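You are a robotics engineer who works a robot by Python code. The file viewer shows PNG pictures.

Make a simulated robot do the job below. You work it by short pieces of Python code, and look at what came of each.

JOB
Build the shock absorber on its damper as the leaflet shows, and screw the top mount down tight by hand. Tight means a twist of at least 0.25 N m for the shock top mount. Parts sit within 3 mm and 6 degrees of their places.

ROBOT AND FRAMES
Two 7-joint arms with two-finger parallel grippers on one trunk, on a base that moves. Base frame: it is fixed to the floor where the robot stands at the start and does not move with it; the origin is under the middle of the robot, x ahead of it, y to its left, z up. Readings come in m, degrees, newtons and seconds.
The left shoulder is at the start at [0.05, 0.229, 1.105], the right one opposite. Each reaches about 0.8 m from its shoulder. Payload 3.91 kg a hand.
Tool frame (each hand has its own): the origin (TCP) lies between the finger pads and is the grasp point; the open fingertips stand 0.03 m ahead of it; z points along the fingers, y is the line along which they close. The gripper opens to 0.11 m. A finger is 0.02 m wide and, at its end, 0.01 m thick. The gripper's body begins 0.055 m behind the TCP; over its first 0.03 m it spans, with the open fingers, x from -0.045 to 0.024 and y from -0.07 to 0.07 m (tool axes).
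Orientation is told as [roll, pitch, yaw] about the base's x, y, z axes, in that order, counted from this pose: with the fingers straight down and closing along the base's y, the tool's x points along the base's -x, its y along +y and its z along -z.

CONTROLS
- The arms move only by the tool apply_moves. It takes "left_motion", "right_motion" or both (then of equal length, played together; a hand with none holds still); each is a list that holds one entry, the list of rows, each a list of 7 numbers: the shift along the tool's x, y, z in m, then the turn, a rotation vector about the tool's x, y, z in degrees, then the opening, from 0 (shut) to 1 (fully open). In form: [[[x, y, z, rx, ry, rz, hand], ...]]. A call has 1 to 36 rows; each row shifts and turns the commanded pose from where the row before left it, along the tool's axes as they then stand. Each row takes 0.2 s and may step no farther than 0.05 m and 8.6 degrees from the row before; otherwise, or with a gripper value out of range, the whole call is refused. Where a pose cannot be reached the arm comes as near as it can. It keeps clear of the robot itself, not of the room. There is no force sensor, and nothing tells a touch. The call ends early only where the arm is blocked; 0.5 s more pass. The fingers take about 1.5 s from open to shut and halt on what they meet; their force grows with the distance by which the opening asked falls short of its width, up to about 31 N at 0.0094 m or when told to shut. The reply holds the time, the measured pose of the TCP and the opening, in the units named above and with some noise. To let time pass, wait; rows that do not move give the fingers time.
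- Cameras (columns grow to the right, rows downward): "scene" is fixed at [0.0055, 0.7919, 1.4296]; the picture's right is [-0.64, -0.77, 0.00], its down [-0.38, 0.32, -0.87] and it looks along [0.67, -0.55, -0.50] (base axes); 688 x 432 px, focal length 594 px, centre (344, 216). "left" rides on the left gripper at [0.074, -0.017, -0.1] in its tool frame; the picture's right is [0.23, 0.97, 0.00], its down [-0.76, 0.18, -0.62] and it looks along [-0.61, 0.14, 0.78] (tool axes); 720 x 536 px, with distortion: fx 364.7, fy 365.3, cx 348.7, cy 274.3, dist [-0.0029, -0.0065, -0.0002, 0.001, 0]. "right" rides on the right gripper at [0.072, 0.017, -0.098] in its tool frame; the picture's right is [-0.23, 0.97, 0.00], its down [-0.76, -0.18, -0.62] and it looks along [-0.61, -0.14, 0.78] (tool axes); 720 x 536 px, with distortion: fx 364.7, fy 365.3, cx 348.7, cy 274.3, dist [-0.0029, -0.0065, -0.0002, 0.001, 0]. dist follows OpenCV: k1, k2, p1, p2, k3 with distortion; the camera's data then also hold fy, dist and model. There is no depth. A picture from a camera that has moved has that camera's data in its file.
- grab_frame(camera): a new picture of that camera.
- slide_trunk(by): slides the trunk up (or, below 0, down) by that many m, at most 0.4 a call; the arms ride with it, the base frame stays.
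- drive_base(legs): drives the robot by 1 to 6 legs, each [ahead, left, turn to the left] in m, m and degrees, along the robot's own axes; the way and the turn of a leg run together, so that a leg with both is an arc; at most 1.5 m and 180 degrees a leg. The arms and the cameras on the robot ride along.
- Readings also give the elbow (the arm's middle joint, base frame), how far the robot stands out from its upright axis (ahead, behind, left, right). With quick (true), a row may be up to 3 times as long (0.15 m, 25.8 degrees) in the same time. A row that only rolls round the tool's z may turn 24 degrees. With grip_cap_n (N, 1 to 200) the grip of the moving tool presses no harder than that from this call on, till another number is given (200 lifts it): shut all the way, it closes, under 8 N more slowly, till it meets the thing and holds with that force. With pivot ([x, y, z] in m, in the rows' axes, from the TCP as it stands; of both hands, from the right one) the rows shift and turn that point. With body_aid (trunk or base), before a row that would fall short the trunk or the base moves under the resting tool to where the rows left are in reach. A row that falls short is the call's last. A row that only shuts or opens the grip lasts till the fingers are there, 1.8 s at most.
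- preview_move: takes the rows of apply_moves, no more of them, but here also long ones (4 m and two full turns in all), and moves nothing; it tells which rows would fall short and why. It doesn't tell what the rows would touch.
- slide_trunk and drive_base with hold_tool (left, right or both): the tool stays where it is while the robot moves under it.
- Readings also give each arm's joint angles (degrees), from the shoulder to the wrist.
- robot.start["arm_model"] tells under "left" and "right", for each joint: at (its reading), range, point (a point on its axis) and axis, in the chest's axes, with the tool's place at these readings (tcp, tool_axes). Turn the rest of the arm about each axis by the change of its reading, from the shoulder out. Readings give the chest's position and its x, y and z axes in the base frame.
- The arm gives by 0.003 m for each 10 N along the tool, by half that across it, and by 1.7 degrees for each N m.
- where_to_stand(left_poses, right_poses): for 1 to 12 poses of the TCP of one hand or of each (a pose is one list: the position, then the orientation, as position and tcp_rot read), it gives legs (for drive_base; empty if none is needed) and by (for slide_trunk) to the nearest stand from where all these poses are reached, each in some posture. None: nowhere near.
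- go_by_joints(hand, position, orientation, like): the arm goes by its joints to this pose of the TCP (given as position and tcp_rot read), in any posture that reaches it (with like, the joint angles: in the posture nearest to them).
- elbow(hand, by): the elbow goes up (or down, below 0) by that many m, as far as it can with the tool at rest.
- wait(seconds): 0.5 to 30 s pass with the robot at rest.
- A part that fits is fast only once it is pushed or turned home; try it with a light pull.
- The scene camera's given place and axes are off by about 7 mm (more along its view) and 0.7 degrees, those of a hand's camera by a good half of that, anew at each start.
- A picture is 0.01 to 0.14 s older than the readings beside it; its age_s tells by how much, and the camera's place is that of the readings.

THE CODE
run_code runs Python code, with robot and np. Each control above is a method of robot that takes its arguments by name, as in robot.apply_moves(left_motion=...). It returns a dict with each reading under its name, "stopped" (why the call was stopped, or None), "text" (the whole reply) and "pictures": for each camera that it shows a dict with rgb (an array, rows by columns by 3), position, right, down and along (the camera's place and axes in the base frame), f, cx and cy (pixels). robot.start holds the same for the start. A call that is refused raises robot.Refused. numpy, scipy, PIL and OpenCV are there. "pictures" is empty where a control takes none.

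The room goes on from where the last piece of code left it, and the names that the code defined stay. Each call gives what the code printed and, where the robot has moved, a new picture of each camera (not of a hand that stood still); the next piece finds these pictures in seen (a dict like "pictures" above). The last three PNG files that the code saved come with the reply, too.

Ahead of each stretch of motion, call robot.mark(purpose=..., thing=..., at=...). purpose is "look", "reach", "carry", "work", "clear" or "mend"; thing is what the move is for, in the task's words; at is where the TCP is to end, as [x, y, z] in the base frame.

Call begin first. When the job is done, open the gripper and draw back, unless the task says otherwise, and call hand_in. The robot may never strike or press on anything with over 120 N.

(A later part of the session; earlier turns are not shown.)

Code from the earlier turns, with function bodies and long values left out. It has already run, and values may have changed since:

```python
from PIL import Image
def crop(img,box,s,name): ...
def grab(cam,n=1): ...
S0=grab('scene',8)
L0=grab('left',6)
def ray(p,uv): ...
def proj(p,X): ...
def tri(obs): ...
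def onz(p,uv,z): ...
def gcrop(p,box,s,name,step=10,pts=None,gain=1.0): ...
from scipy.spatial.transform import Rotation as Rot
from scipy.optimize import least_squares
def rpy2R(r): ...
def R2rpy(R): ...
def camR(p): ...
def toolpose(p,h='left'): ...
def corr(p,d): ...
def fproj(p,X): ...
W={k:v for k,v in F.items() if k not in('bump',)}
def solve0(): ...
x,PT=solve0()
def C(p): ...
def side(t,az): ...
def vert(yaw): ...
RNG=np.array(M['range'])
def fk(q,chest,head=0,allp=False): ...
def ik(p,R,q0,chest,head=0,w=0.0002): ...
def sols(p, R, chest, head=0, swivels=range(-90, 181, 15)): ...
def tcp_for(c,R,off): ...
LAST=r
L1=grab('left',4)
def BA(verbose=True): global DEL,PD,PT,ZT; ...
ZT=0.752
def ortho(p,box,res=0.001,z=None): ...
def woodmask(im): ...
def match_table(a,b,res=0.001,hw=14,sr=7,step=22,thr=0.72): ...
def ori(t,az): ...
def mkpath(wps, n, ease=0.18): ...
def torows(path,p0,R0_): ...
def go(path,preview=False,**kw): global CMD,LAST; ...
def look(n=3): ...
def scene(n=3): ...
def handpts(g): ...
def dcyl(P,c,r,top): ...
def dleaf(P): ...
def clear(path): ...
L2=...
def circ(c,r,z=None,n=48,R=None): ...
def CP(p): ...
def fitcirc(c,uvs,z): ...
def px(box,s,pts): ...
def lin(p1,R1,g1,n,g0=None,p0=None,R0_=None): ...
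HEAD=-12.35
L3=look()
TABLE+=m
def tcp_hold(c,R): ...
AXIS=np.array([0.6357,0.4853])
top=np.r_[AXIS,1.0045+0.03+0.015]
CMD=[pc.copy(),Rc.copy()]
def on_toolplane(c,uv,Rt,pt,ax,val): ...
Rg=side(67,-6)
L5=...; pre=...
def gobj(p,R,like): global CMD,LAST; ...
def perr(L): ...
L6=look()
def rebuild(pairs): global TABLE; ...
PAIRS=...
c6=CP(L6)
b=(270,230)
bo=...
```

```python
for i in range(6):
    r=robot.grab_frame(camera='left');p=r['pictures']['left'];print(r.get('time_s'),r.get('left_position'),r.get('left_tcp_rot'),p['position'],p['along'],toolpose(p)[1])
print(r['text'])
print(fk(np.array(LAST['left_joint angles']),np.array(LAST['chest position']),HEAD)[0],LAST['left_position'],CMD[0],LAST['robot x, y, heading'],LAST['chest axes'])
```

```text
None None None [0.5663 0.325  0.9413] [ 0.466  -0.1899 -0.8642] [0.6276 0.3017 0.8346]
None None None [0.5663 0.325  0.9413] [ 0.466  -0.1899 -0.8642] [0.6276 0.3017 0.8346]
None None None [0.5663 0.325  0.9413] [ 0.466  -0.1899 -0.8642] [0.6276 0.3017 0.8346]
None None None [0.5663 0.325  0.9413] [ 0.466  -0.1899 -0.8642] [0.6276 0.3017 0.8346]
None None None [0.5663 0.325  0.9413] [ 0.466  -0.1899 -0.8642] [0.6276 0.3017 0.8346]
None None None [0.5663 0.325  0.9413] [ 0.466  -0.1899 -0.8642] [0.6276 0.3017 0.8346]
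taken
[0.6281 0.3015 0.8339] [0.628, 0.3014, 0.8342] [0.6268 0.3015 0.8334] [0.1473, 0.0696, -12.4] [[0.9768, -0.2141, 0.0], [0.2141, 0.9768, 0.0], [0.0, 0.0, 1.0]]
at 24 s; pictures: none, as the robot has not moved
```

```python
bo=fitcirc(C(L6),px(b,9,[(345,420),(395,290),(560,213),(700,250),(800,345),(836,460),(775,595),(610,658),(470,620),(385,540)]),0.7885);print(bo)
Rc,pc=toolpose(L6);bias=pc-CMD[0]
cg=np.r_[bo[0][:2],0.7757];pg=tcp_for(cg,Rg,0.013)-bias*0.7
path=lin(pg,Rg,0.62,6,0.68)
r=go(path,True)
if 'every row' in r['text']:
    r=go(path+[(pg,Rg,0.62),(pg,Rg,0.0)]);L7=look();perr(L7)
    if not r['stopped']:
        r=go(lin(pg+[0,0,0.015],Rg,0,3));L8=look();perr(L8)
        Image.fromarray(np.hstack([L7['rgb'][160:340,260:450],L8['rgb'][160:340,260:450]])).resize((1520,720),Image.BICUBIC).save('a.png')
```

```text
(array([0.6443, 0.3008, 0.0133]), np.float64(0.00015))
rows 6 max step 0.0109 0.0
every row is in reach
rows 8 max step 0.0109 0.0
stopped None t 26.1 q [-15.7, 64.9, -21.7, 128.9, -23.0, -50.1, -94.8] w 0.0485 elbow [0.2882, 0.5588, 0.9264] chest [0.1487, 0.0685, 1.0632]
err mm [-1.5 -0.2  0.5] rot [-0.03 -0.3  -0.1 ]
cam-based err mm [-0.5  0.4  0.9] rot [-0.07 -0.25  0.12]
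rows 3 max step 0.0061 0.0
stopped None t 27.1 q [-15.3, 67.4, -20.6, 131.2, -19.6, -51.9, -95.3] w 0.0485 elbow [0.294, 0.5622, 0.9397] chest [0.1491, 0.0687, 1.0632]
err mm [0.1 0.5 1.3] rot [0.18 0.18 0.27]
cam-based err mm [-0.5  0.4  0.4] rot [0.18 0.06 0.33]
at 27 s; pictures: scene, left, a.png
```

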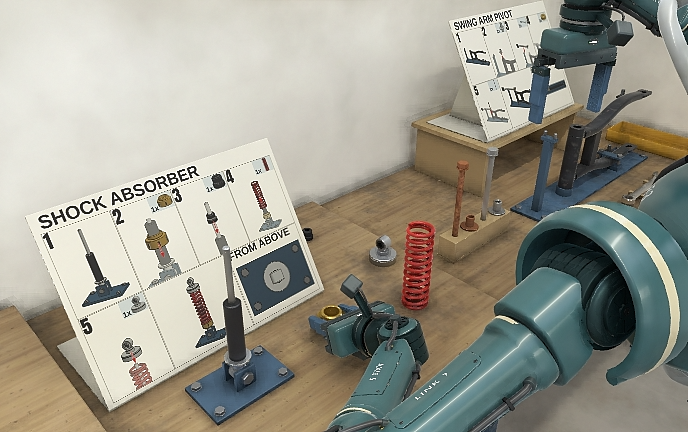

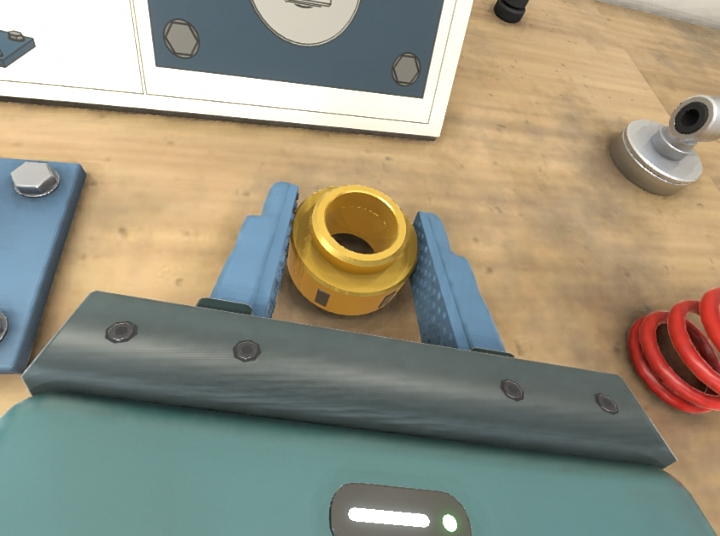

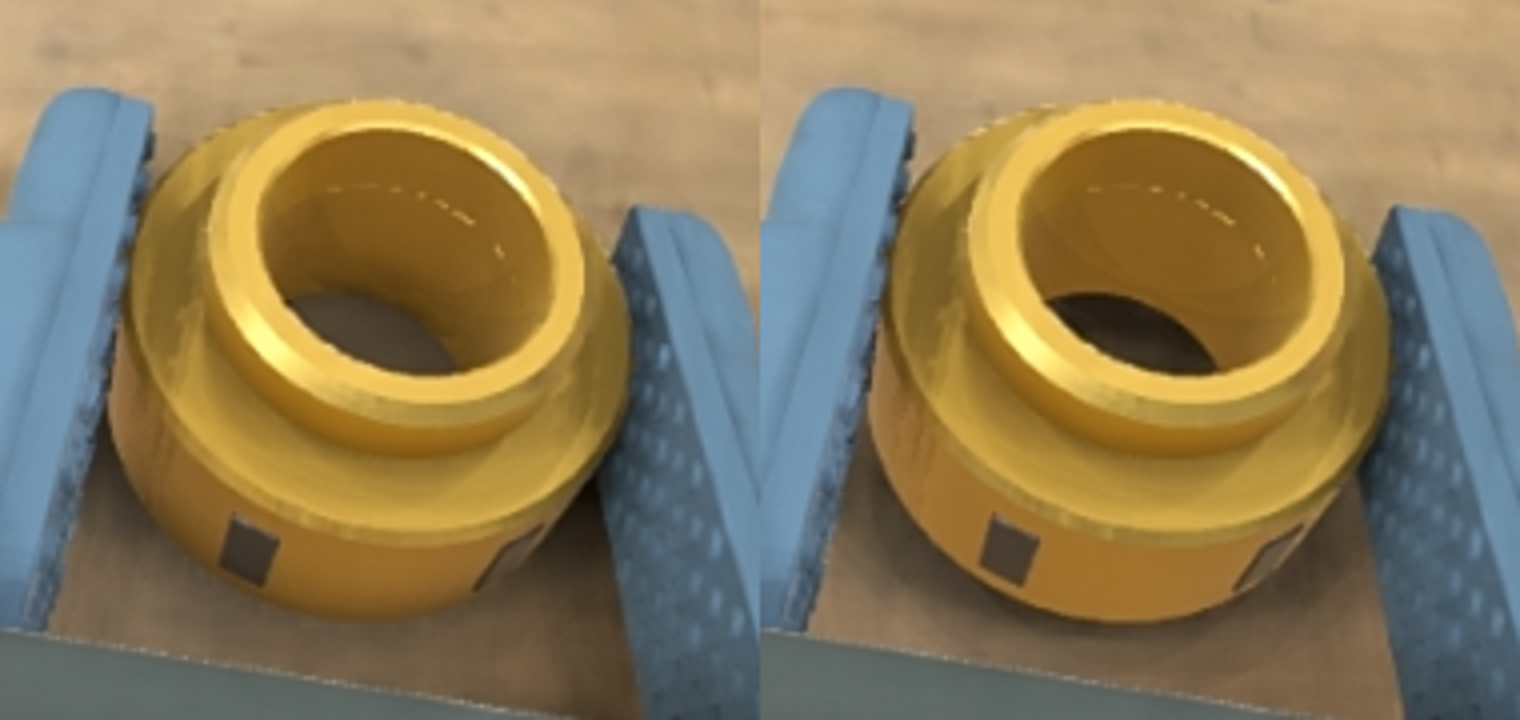

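```python
def jac(q,ch):
    p,R,ps=fk(q,ch,HEAD,True);J=np.zeros((6,7))
    for i in range(7):
        q2=q.copy();q2[i]+=0.01;p2,R2=fk(q2,ch,HEAD)
        J[:3,i]=(p2-p)/np.radians(0.01);J[3:,i]=Rot.from_matrix(R2@R.T).as_rotvec()/np.radians(0.01)
    return p,R,J,ps
def sim(path,q,ch,show=3,Wt=np.ones(7)):
    q=np.array(q,float);ch=np.array(ch);qs=[q.copy()]
    for k,(p1,R1,g) in enumerate(path):
        p0,R0_=fk(q,ch,HEAD);rv=Rot.from_matrix(R1@R0_.T).as_rotvec()
        for u in(.25,.5,.75,1,1):
            p,R,J,ps=jac(q,ch)
            e=np.r_[p0+(p1-p0)*u-p,Rot.from_matrix(Rot.from_rotvec(rv*u).as_matrix()@R0_@R.T).as_rotvec()]
            w=Wt.copy()
            for it in range(3):
                Jw=J*w;dq=np.degrees(w*(Jw.T@np.linalg.solve(Jw@Jw.T+1e-6*np.eye(6),e)))
                bad=((q+dq<RNG[:,0])|(q+dq>RNG[:,1]))&(w>0)
                if not bad.any():break
                w[bad]=0
            q=np.clip(q+dq,RNG[:,0],RNG[:,1])
        qs.append(q.copy())
        if show and (k%show==show-1 or k==len(path)-1): print(k+1,q.round(),'E',ps[3].round(2),'err',round(float(np.linalg.norm(fk(q,ch,HEAD)[0]-p1)),4))
    qs=np.array(qs);print('max joint step',np.abs(np.diff(qs,axis=0)).max(0).round(1));return qs
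# replay of the first carry, offline
R60=side(60,-6);p3=toolpose(L3)[1]
old=mkpath([(0,p3,60,-15,0),(0.17,p3+[0.003,0.012,0.07],60,-14.5,0),(0.5,[0.63,0.36,0.99],60,-10,0),(0.68,tcp_hold(top,R60)+[0,-0.04,0.008],60,-7,0),(0.82,tcp_hold(top,R60),60,-6,0),(1,tcp_hold(np.r_[AXIS,0.992],R60),60,-6,0)],23)
_=sim(old,[-66,129.4,14.1,130.1,-18.5,-63.0,-43.6],[.148,.068,1.061],2)
gcrop(L8,(275,165,435,320),7,'a.png',10)
```

```text
2 [-62. 128.  12. 132. -17. -61. -45.] E [0.48 0.48 1.14] err 0.0
4 [-50. 127.   7. 136. -13. -57. -47.] E [0.45 0.49 1.16] err 0.0
6 [-35. 126.  -1. 139.  -8. -51. -50.] E [0.42 0.5  1.2 ] err 0.0
8 [-16. 129. -14. 141.  -5. -42. -49.] E [0.37 0.5  1.24] err 0.0
10 [ -0. 135. -25. 141.  -4. -32. -47.] E [0.31 0.5  1.27] err 0.0
12 [ 12. 140. -34. 139.  -4. -19. -45.] E [0.26 0.49 1.29] err 0.0
14 [ 23. 145. -41. 133.  -5.  -5. -45.] E [0.2  0.48 1.29] err 0.0
16 [ 28. 144. -47. 128.  -7.   2. -46.] E [0.19 0.49 1.28] err 0.0
18 [ 30. 142. -50. 125.  -8.   3. -48.] E [0.19 0.5  1.27] err 0.0
20 [ 31. 139. -53. 126. -10.  -0. -50.] E [0.19 0.51 1.26] err 0.0
22 [ 32. 135. -56. 127. -12.  -4. -52.] E [0.2  0.53 1.24] err 0.0
23 [ 32. 134. -57. 127. -12.  -4. -52.] E [0.2  0.53 1.24] err 0.0
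max joint step [9.2 3.  6.3 3.3 2.5 7.6 1.5]
at 27 s; pictures: a.png
```

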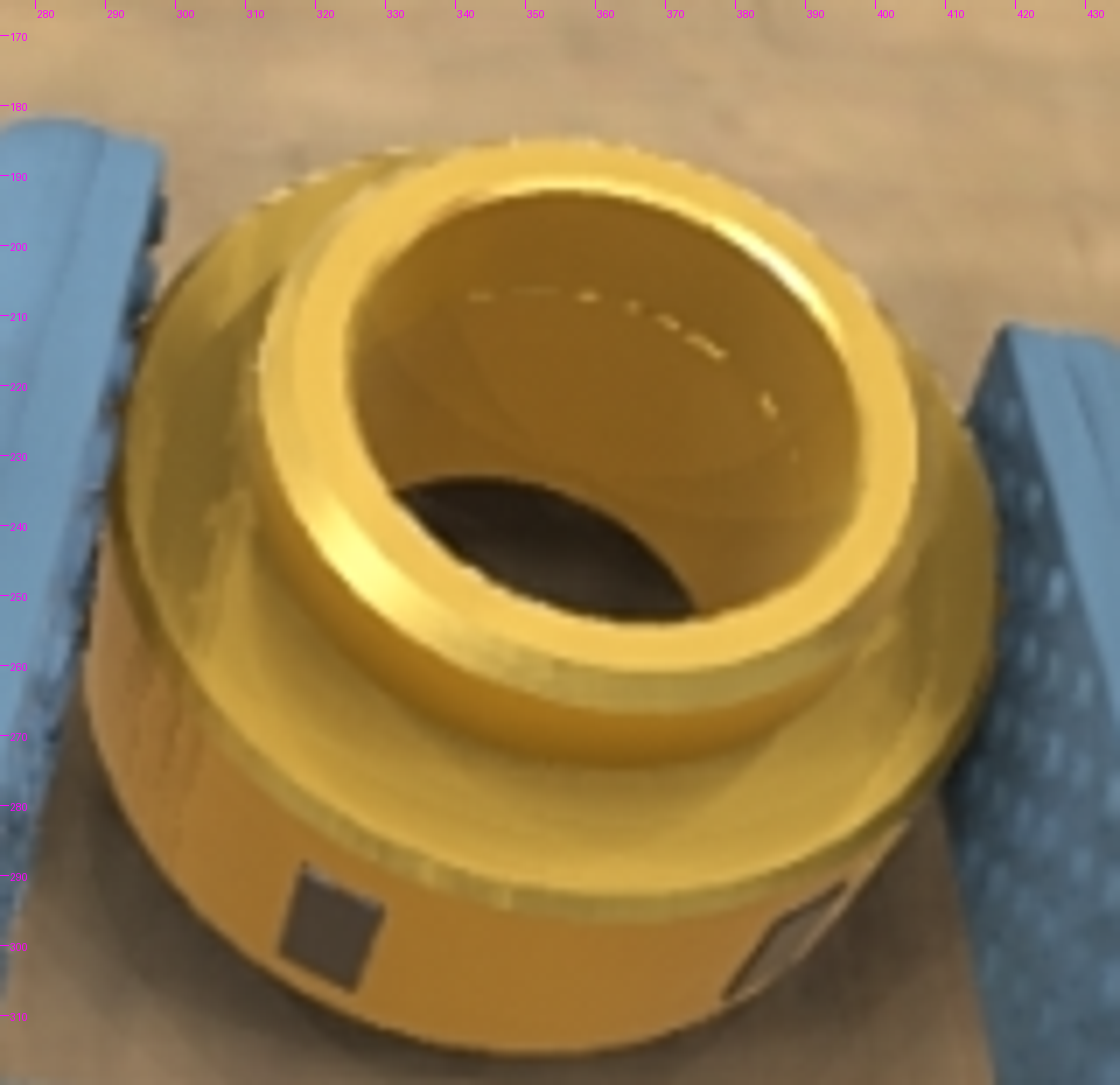

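```python
b=(275,165);c7=C(L7)
BORE8=px(b,7,[(346,360),(400,245),(555,189),(700,222),(810,310),(860,430),(800,555),(640,623),(480,578),(385,485)])
bo=fitcirc(c7,BORE8,0.7885);print(bo)
print('outer',fitcirc(c7,px(b,7,[(110,440),(180,262),(330,165),(1000,550),(880,820),(600,917),(330,852),(165,690)]),0.7775))
print('foot',fitcirc(c7,px(b,7,[(85,660),(130,800),(230,925),(370,1018),(540,1052),(690,1020)]),0.7595))
print('borefoot',fitcirc(c7,px(b,7,[(393,492),(440,480),(500,477),(580,500),(650,550),(697,612)]),0.7595))
cc=np.r_[bo[0][:2],0.7885];Rt,pt=toolpose(L7);HOLD=Rt.T@(cc-pt);HAX=Rt.T@np.array([0,0,1.]);print(HOLD,HAX)
n1=onz(c7,px(b,7,[(345,884)])[0],0.774);print('notch',np.degrees(np.arctan2(*(n1-cc)[1::-1])),np.linalg.norm((n1-cc)[:2]))
AXIS=np.array([0.6352,0.4856])
q=LAST['left_joint angles'];ch=LAST['chest position']
for azd in(0,20):
    Rd=side(67,azd);print('az',azd)
    pa=mkpath([(0,CMD[0],67,-6,0),(0.3,[0.655,0.335,0.88],67,-6,0),(0.65,[0.67,0.37,1.0],67,azd*0.3-3,0),(1,tcp_hold([0.65,0.43,1.06],side(67,azd*.8)),67,azd*.8,0)],18)
    pb=lin(tcp_hold(np.r_[AXIS,1.05],Rd),Rd,0,5,None,*pa[-1][:2]);pc_=lin(tcp_hold(np.r_[AXIS,0.835],Rd),Rd,0,12,None,*pb[-1][:2])
    print(clear([(p,R,0.45) for p,R,g in pa]));_=sim(pa+pb+pc_,q,ch)
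```

```text
(array([0.6431, 0.3016, 0.0131]), np.float64(0.00036))
outer (array([0.6441, 0.3013, 0.0247]), np.float64(0.00052))
foot (array([0.6448, 0.3004, 0.0252]), np.float64(0.00023))
borefoot (array([0.6443, 0.3009, 0.0132]), np.float64(0.0001))
[ 0.0116 -0.0004  0.0078] [ 0.9222  0.0007 -0.3866]
notch 153.56875778945496 0.02367149506618786
az 0
{'spring': 0.079, 'rod': 0.037, 'body': 0.054, 'mount': 0.178, 'rust': 0.319, 'leaf': 0.072, 'table': 0.02}
3 [-17.  75. -16. 133. -14. -51. -92.] E [0.3  0.57 0.98] err 0.0
6 [-18. 103. -15. 136. -11. -51. -67.] E [0.35 0.57 1.12] err 0.0
9 [ -2. 120. -22. 137.  -0. -43. -59.] E [0.33 0.54 1.21] err 0.0
12 [  7. 130. -26. 135.   8. -34. -57.] E [0.29 0.52 1.26] err 0.0
15 [ 17. 137. -33. 135.   9. -25. -56.] E [0.25 0.51 1.28] err 0.0
18 [ 24. 140. -39. 135.   8. -20. -56.] E [0.22 0.5  1.28] err 0.0
21 [ 30. 139. -48. 133.   3. -15. -58.] E [0.19 0.51 1.26] err 0.0
24 [ 35. 136. -55. 131.  -0. -13. -60.] E [0.19 0.53 1.24] err 0.0
27 [ 40. 128. -64. 132.  -8. -19. -62.] E [0.2  0.55 1.2 ] err 0.0
30 [ 48. 118. -80. 129. -20. -25. -60.] E [0.22 0.58 1.15] err 0.0
33 [ 53. 111. -93. 125. -34. -30. -53.] E [0.24 0.59 1.12] err 0.0
35 [ 54. 107. -98. 122. -40. -33. -48.] E [0.25 0.59 1.1 ] err 0.0
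max joint step [ 7.5 12.1  8.1  1.6  4.9  3.2 12. ]
az 20
{'spring': 0.079, 'rod': 0.032, 'body': 0.057, 'mount': 0.178, 'rust': 0.319, 'leaf': 0.072, 'table': 0.02}
3 [-17.  75. -16. 133. -14. -51. -92.] E [0.3  0.57 0.98] err 0.0
6 [-18. 103. -15. 136. -11. -51. -67.] E [0.35 0.57 1.12] err 0.0
9 [ -4. 119. -20. 137.   3. -46. -61.] E [0.33 0.54 1.21] err 0.0
12 [  3. 130. -20. 137.  16. -43. -59.] E [0.31 0.52 1.26] err 0.0
15 [ 10. 138. -23. 138.  25. -41. -59.] E [0.27 0.49 1.29] err 0.0
18 [ 14. 143. -27. 139.  28. -41. -58.] E [0.25 0.48 1.3 ] err 0.0
21 [ 18. 142. -34. 138.  25. -39. -59.] E [0.23 0.49 1.29] err 0.0
24 [ 20. 139. -40. 138.  20. -40. -58.] E [0.23 0.5  1.28] err 0.0
27 [ 19. 129. -45. 138.  10. -48. -56.] E [0.26 0.54 1.24] err 0.0
30 [ 15. 117. -51. 136.  -3. -56. -54.] E [0.29 0.56 1.19] err 0.0
33 [ 12. 106. -55. 131. -12. -61. -53.] E [0.31 0.58 1.13] err 0.0
35 [ 10. 102. -57. 128. -16. -62. -52.] E [0.32 0.58 1.11] err 0.0
max joint step [ 7.5 12.1  8.1  1.7  5.6  3.  12. ]
at 27 s; pictures: none, as the robot has not moved
```

```python
cc=np.array([0.6440,0.3010,0.7878]);HOLD=Rt.T@(cc-pt);print(HOLD)
Rd=side(67,-2)
pa=mkpath([(0,CMD[0],67,-6,0),(0.25,[0.652,0.33,0.88],67,-6,0),(0.55,[0.662,0.37,0.995],67,-4,0),(0.8,tcp_hold([0.648,0.43,1.056],Rd),67,-2.5,0),(1,tcp_hold(np.r_[AXIS,1.052],Rd),67,-2,0)],24)
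print(clear([(p,R,0.45) for p,R,g in pa]))
r=go(pa,True)
if 'every row' in r['text']:
    robot.mark(purpose='carry',thing='gold spring collar',at=[float(v) for v in tcp_hold(np.r_[AXIS,0.835],Rd)])
    r=go(pa);L9=look();perr(L9)
    Image.fromarray(np.hstack([L8['rgb'][160:340,260:450],L9['rgb'][160:340,260:450]])).resize((1520,720),Image.BICUBIC).save('a.png')
```

```text
[0.0114 0.     0.009 ]
{'spring': 0.078, 'rod': 0.024, 'body': 0.059, 'mount': 0.177, 'rust': 0.319, 'leaf': 0.072, 'table': 0.02}
rows 24 max step 0.021 0.4
every row is in reach
rows 24 max step 0.021 0.4
stopped None t 32.2 q [35.1, 138.1, -53.3, 129.3, 0.3, -8.2, -59.4] w 0.0485 elbow [0.1788, 0.5205, 1.2469] chest [0.149, 0.0689, 1.0626]
err mm [0.7 0.5 0.2] rot [ 0.09  0.2  -0.02]
cam-based err mm [ 1.   0.8 -0. ] rot [0.12 0.24 0.16]
at 32 s; pictures: scene, left, a.png
```

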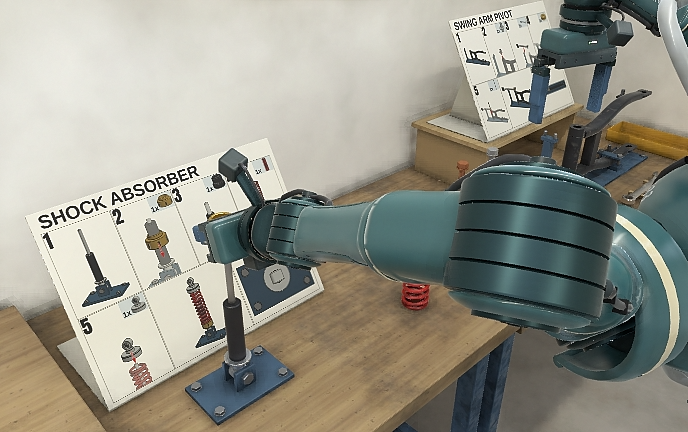

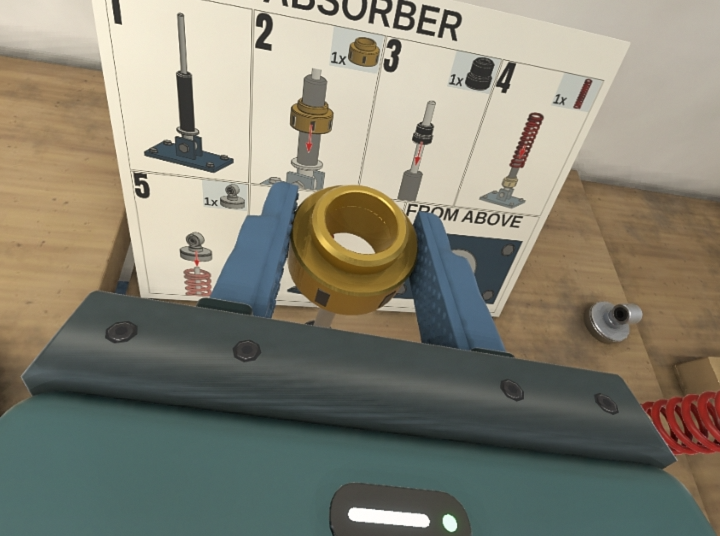

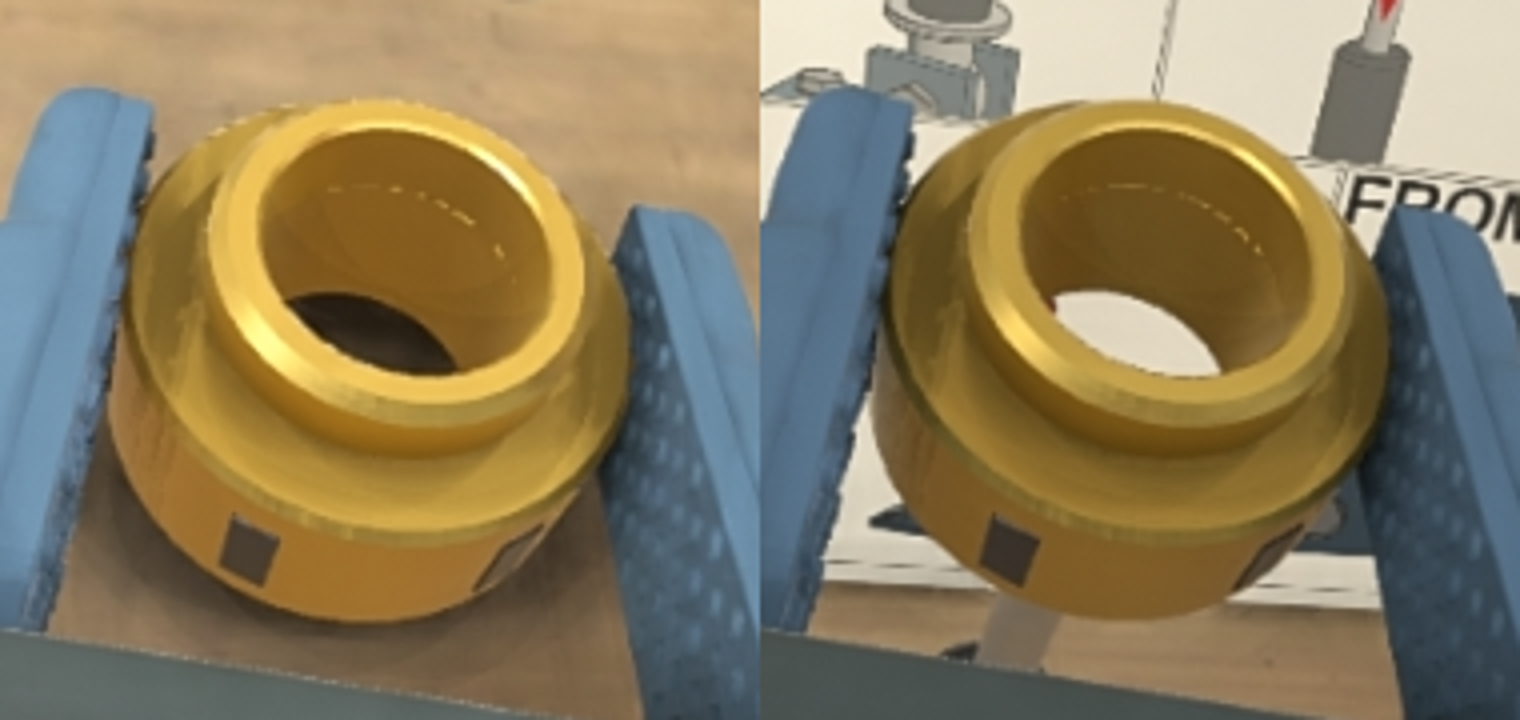

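```python
def sil(c,xy,r,z0,z1,n=8):
    v=np.array(xy)-c['position'][:2];D=np.linalg.norm(v);v/=D;t=np.array([-v[1],v[0]]);out=[]
    for sgn in(1,-1):
        e=np.array(xy)+sgn*t*r*np.sqrt(1-(r/D)**2)-v*r*r/D if D>r else np.array(xy)+sgn*t*r
        out+=[np.r_[e,z] for z in np.linspace(z0,z1,n)]
    return np.array(out)
c9=C(L9);print(fproj(c9,sil(c9,AXIS,0.005,0.93,0.96,3)))
gcrop(L9,(290,295,360,340),14,'b.png',10,pts=fproj(c9,sil(c9,AXIS,0.005,0.92,0.97,8)))
mid=fproj(c9,np.r_[AXIS,0.945])[0];print(mid)
Rc,pc=toolpose(L9);bias=pc-CMD[0]
pb=lin(tcp_hold(np.r_[AXIS,0.997],Rd)-[bias[0],bias[1],0],Rd,0,7)
if abs(mid[0]-323)<5:
    r=go(pb);L10=look();Rc,pc=perr(L10);c10=C(L10)
    gcrop(L10,(275,165,435,340),6.5,'a.png',10,pts=np.r_[fproj(c10,circ(pc+Rc@HOLD,0.0133)),fproj(c10,circ(np.r_[AXIS,1.0055],0.004,n=16))])
```

```text
[[312.1782 329.5241]
 [314.9529 321.6058]
 [318.0762 312.6942]
 [326.5345 335.4438]
 [330.1544 327.8788]
 [334.2286 319.3652]]
[322.7421 324.2913]
rows 7 max step 0.0098 0.0
stopped None t 34.1 q [40.2, 129.6, -63.0, 130.6, -6.7, -14.9, -62.0] w 0.0485 elbow [0.1888, 0.5505, 1.2074] chest [0.149, 0.0687, 1.0626]
err mm [ 2.1 -0.2  1.2] rot [ 0.09  0.2  -0.02]
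cam-based err mm [0.2 1.2 0.5] rot [0.08 0.17 0.14]
at 34 s; pictures: scene, left, b.png, a.png
```

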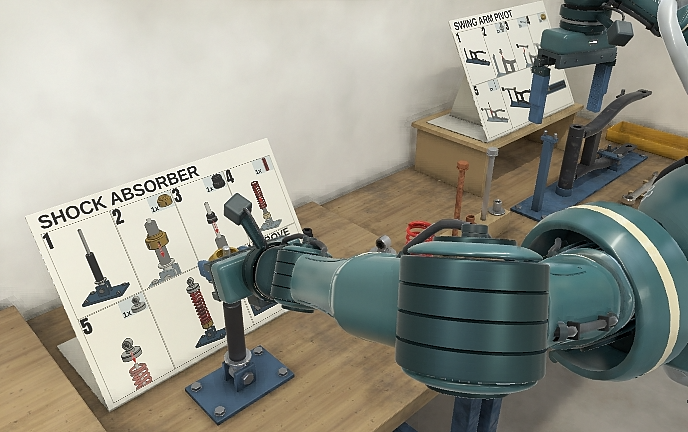

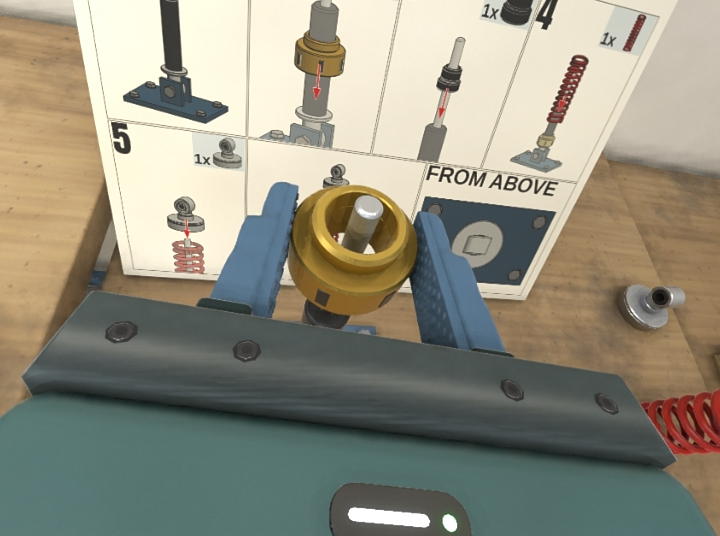

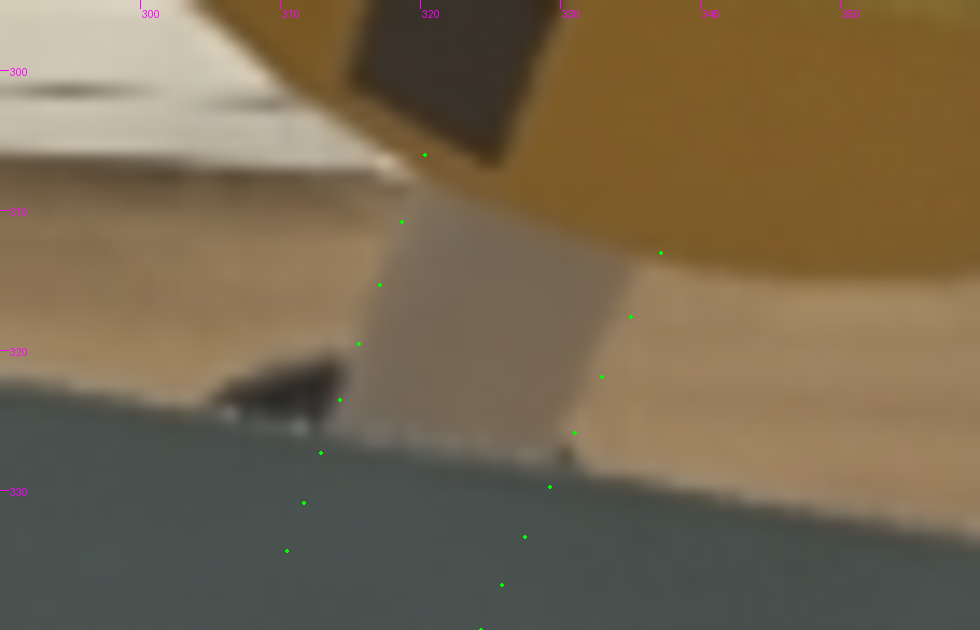

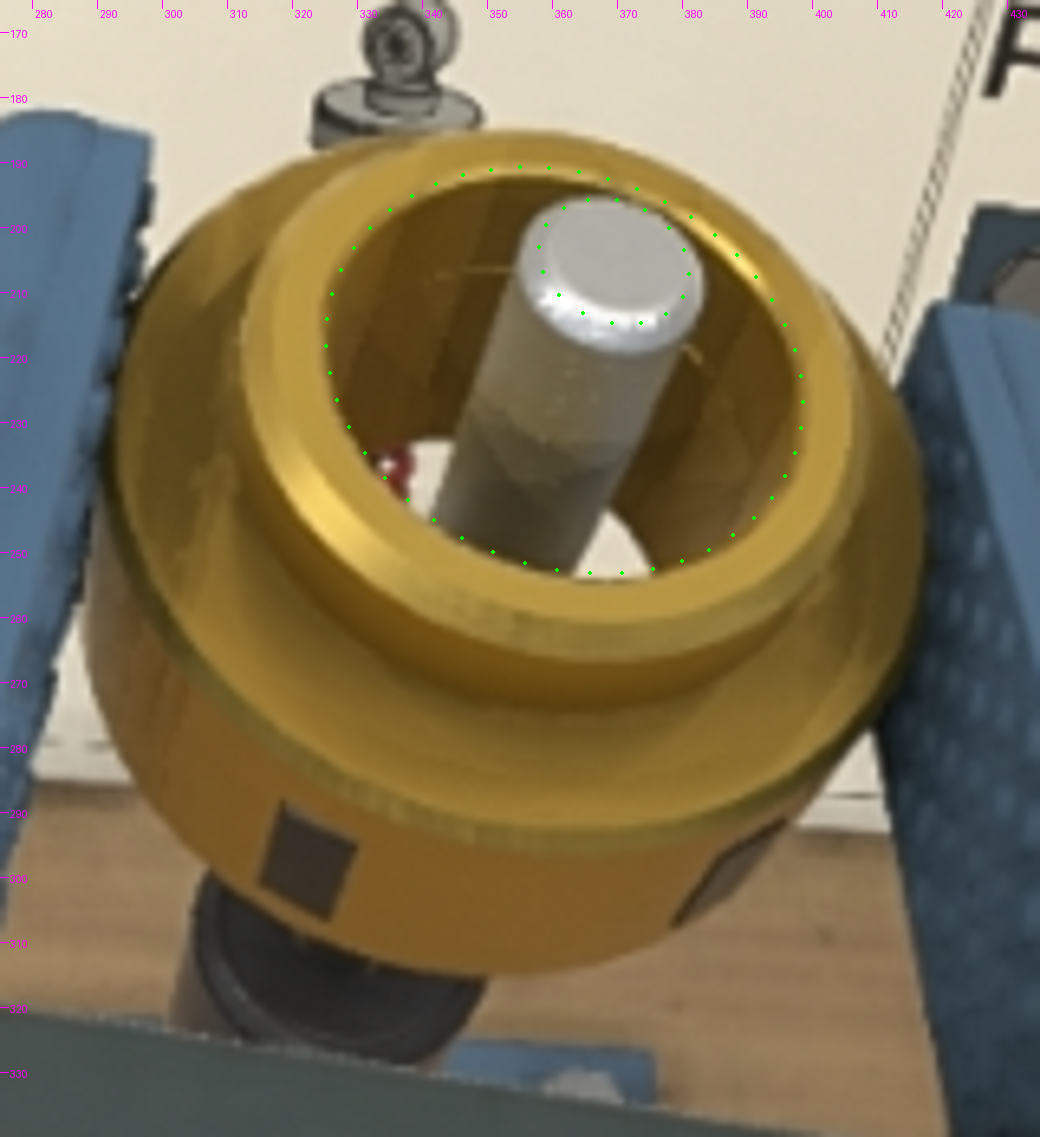

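```python
tipx=onz(c10,px((275,165),6.5,[(614,254)])[0],1.0055);print(tipx,pc+Rc@HOLD)
off=(np.r_[AXIS,0]+tipx)/2-(pc+Rc@HOLD);off[2]=0;print(off)
p1=CMD[0]+off;p1[2]=tcp_hold(np.r_[AXIS,0.948],Rd)[2]
r=go(lin(p1,Rd,0,6));L11=look();Rc,pc=perr(L11);c11=C(L11);print(pc+Rc@HOLD)
gcrop(L11,(275,35,455,340),4.5,'b.png',10,pts=np.r_[fproj(c11,circ(np.r_[AXIS,1.0055],0.004,n=16)),fproj(c11,sil(c11,AXIS,0.005,0.92,1.0,12)),fproj(c11,sil(c11,AXIS,0.013,0.82,0.91,12))])
gcrop(L11,(285,165,425,340),7,'a.png',10,pts=np.r_[fproj(c11,circ(np.r_[AXIS,0.915],0.012)),fproj(c11,sil(c11,AXIS,0.013,0.82,0.91,12))])
```

```text
[0.6356 0.4856 1.0055] [0.6344 0.4861 0.9975]
[ 0.001  -0.0005  0.    ]
rows 6 max step 0.01 0.0
stopped None t 35.6 q [45.9, 122.2, -73.7, 129.8, -14.9, -19.8, -62.2] w 0.0485 elbow [0.2034, 0.5721, 1.1681] chest [0.1491, 0.0687, 1.0626]
err mm [ 1.7  0.3 -0.7] rot [0.08 0.1  0.08]
cam-based err mm [1.4 0.3 0.2] rot [0.04 0.18 0.14]
[0.6366 0.4847 0.9482]
at 36 s; pictures: scene, left, b.png, a.png
```

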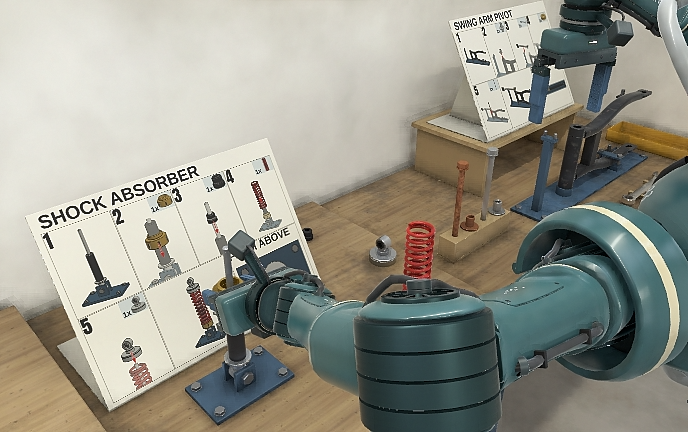

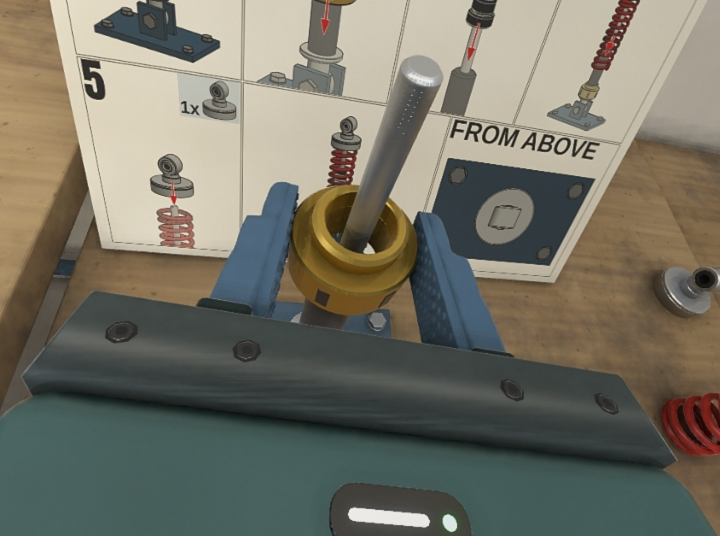

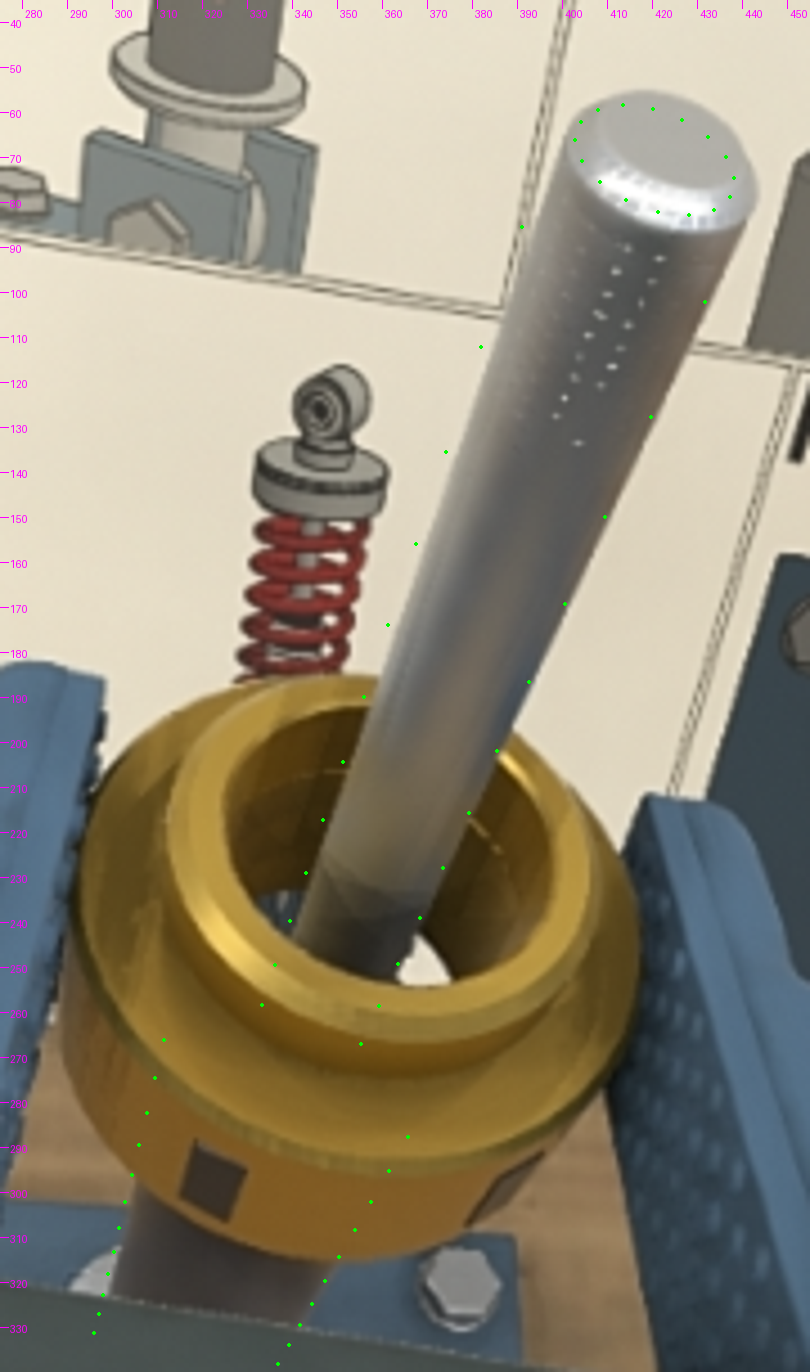

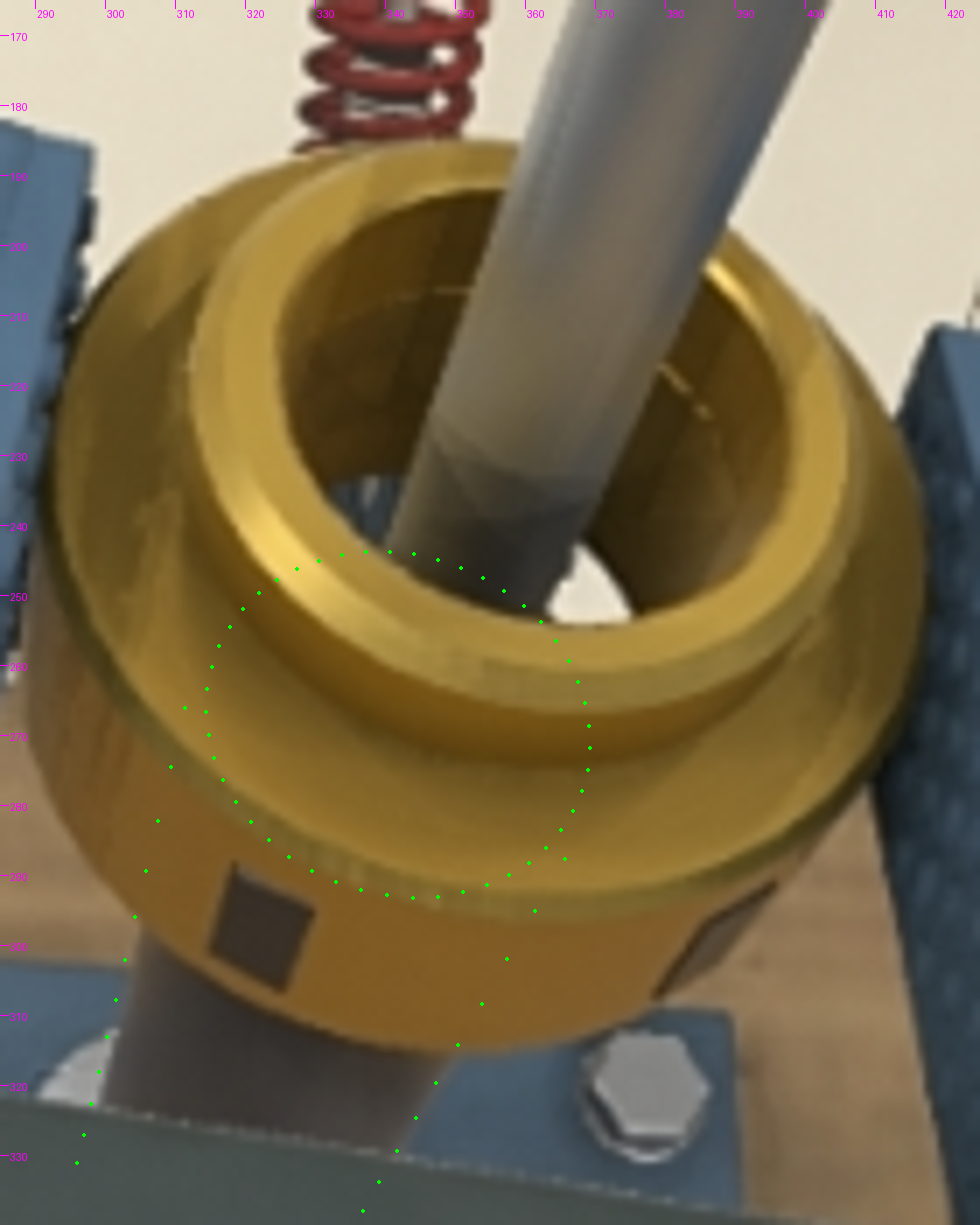

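```python
t11=px((275,35),4.5,[(668,141)])[0]
for z in(1.0045,1.0055,1.0065): print(z,onz(c11,t11,z)-(pc+Rc@HOLD),onz(c11,t11,z))
print(tri([(c10,px((275,165),6.5,[(614,254)])[0]),(c11,t11),(C(L5),(36.3,291.5)),(C(L1),(577.5,58.7))]))
# lateral offset from the rod silhouette where it enters the bore
def plane_off(c,uv,X,rad):
    o,d=ray(c,uv);n=np.cross(d,[0,0,1.]);n/=np.linalg.norm(n);return (X-o)@n,n
X=pc+Rc@HOLD
for uv in px((285,165),7,[(467,305),(660,370),(405,490),(587,530),(115,1045),(425,1100)]): print(plane_off(c11,uv,X,0))
```

```text
1.0045 [ 0.002  -0.0003  0.0563] [0.6386 0.4844 1.0045]
1.0055 [0.0003 0.0002 0.0573] [0.6369 0.4849 1.0055]
1.0065 [-0.0014  0.0007  0.0583] [0.6352 0.4854 1.0065]
(array([0.6358, 0.4855, 1.0061]), [0.5, 0.3, 0.5, 0.1])
(np.float64(0.004968150596905371), array([-0.2027, -0.9792,  0.    ]))
(np.float64(-0.0049711583947483024), array([-0.3217, -0.9468,  0.    ]))
(np.float64(0.004903486144797859), array([-0.2035, -0.9791,  0.    ]))
(np.float64(-0.005052132162581384), array([-0.3227, -0.9465,  0.    ]))
(np.float64(0.012941687720195931), array([-0.1044, -0.9945,  0.    ]))
(np.float64(-0.01266052708370896), array([-0.411 , -0.9116,  0.    ]))
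at 36 s; pictures: none, as the robot has not moved
```

```python
def fitz(c,uvs,xy,z0):
    def f(x):
        P=np.array([onz(c,uv,x[0]) for uv in uvs])[:,:2];return np.linalg.norm(P-xy,axis=1)-x[1]
    s=least_squares(f,[z0,0.02],x_scale=0.001);return s.x,np.abs(s.fun).max()
AXIS=np.array([0.6356,0.4855])
print('flange',fitz(CP(L1),px((400,0),6,[(424,190),(452,100),(510,47),(570,35),(630,65),(647,100),(470,298),(520,308),(570,293)]),AXIS,0.8))
print('body foot',fitz(CP(L1),px((400,0),6,[(467,190),(485,130),(540,88),(480,235)]),AXIS,0.8))
print('flange scene',fitz(C(S0),px((60,250),5,[(822,535),(835,510),(945,500),(957,522),(945,555),(890,577),(840,565)]),AXIS,0.8))
p1=CMD[0]+[-0.0002,0,-0.016]
r=go(lin(p1,Rd,0,6));L12=look();Rc,pc=perr(L12);print(pc+Rc@HOLD)
Image.fromarray(np.hstack([L11['rgb'][160:340,260:450],L12['rgb'][160:340,260:450]])).resize((1520,720),Image.BICUBIC).save('a.png')
```

```text
flange (array([0.8156, 0.02  ]), np.float64(0.0007099262756930895))
body foot (array([0.8163, 0.0125]), np.float64(0.00010111138239735605))
flange scene (array([0.8161, 0.0197]), np.float64(0.001218352290085472))
rows 6 max step 0.0033 0.0
stopped None t 37.3 q [48.2, 120.3, -77.9, 129.3, -18.3, -21.0, -61.4] w 0.0482 elbow [0.2063, 0.5731, 1.1595] chest [0.149, 0.0688, 1.0626]
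err mm [ 0.1 -0.1  0.5] rot [ 0.05  0.2  -0.01]
cam-based err mm [0.1 0.7 0.3] rot [0.09 0.26 0.17]
[0.6352 0.4851 0.9323]
at 37 s; pictures: scene, left, a.png
```

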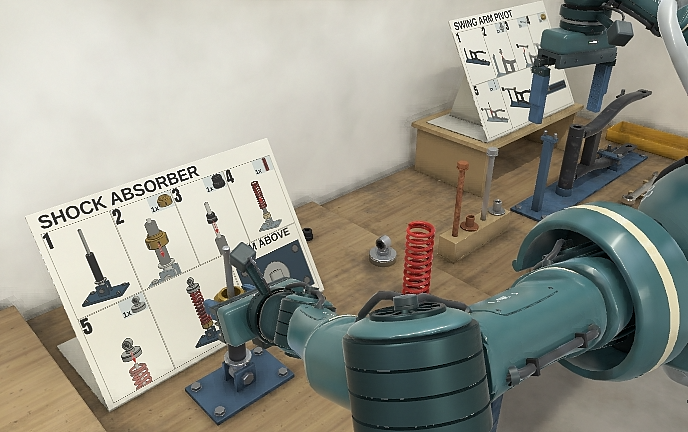

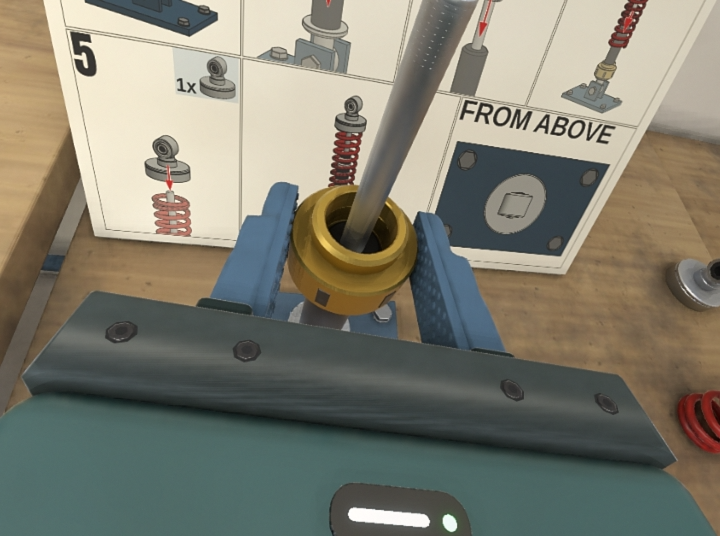

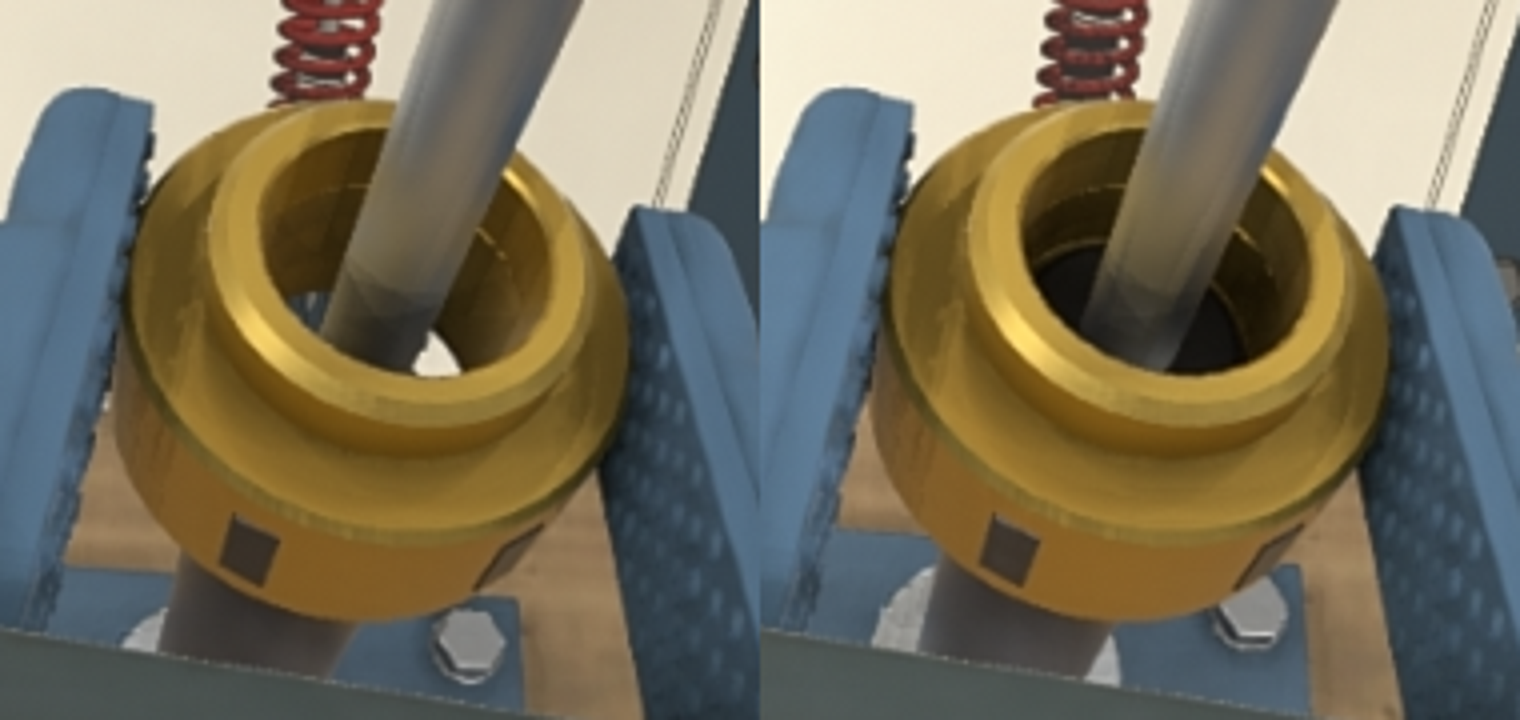

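```python
p1=CMD[0].copy();p1[2]=tcp_hold(np.r_[AXIS,0.8448],Rd)[2]
r=go(lin(p1,Rd,0,13));L13=look();Rc,pc=perr(L13);print(pc+Rc@HOLD)
d=np.abs(L13['rgb'][190:310,300:330].astype(int)-L12['rgb'][190:310,300:330]).mean();print(d)
Image.fromarray(np.hstack([L12['rgb'][160:340,260:450],L13['rgb'][160:340,260:450]])).resize((1520,720),Image.BICUBIC).save('a.png')
```

```text
rows 13 max step 0.0084 0.0
stopped None t 40.2 q [60.4, 109.6, -101.1, 122.8, -38.5, -28.0, -51.8] w 0.0482 elbow [0.2337, 0.5885, 1.1018] chest [0.1488, 0.0686, 1.0628]
err mm [-0.1  1.1  1.1] rot [ 0.08 -0.    0.18]
cam-based err mm [0.9 1.8 3.1] rot [ 0.08 -0.05  0.26]
[0.6359 0.4862 0.8479]
21.41888888888889
at 40 s; pictures: scene, left, a.png
```

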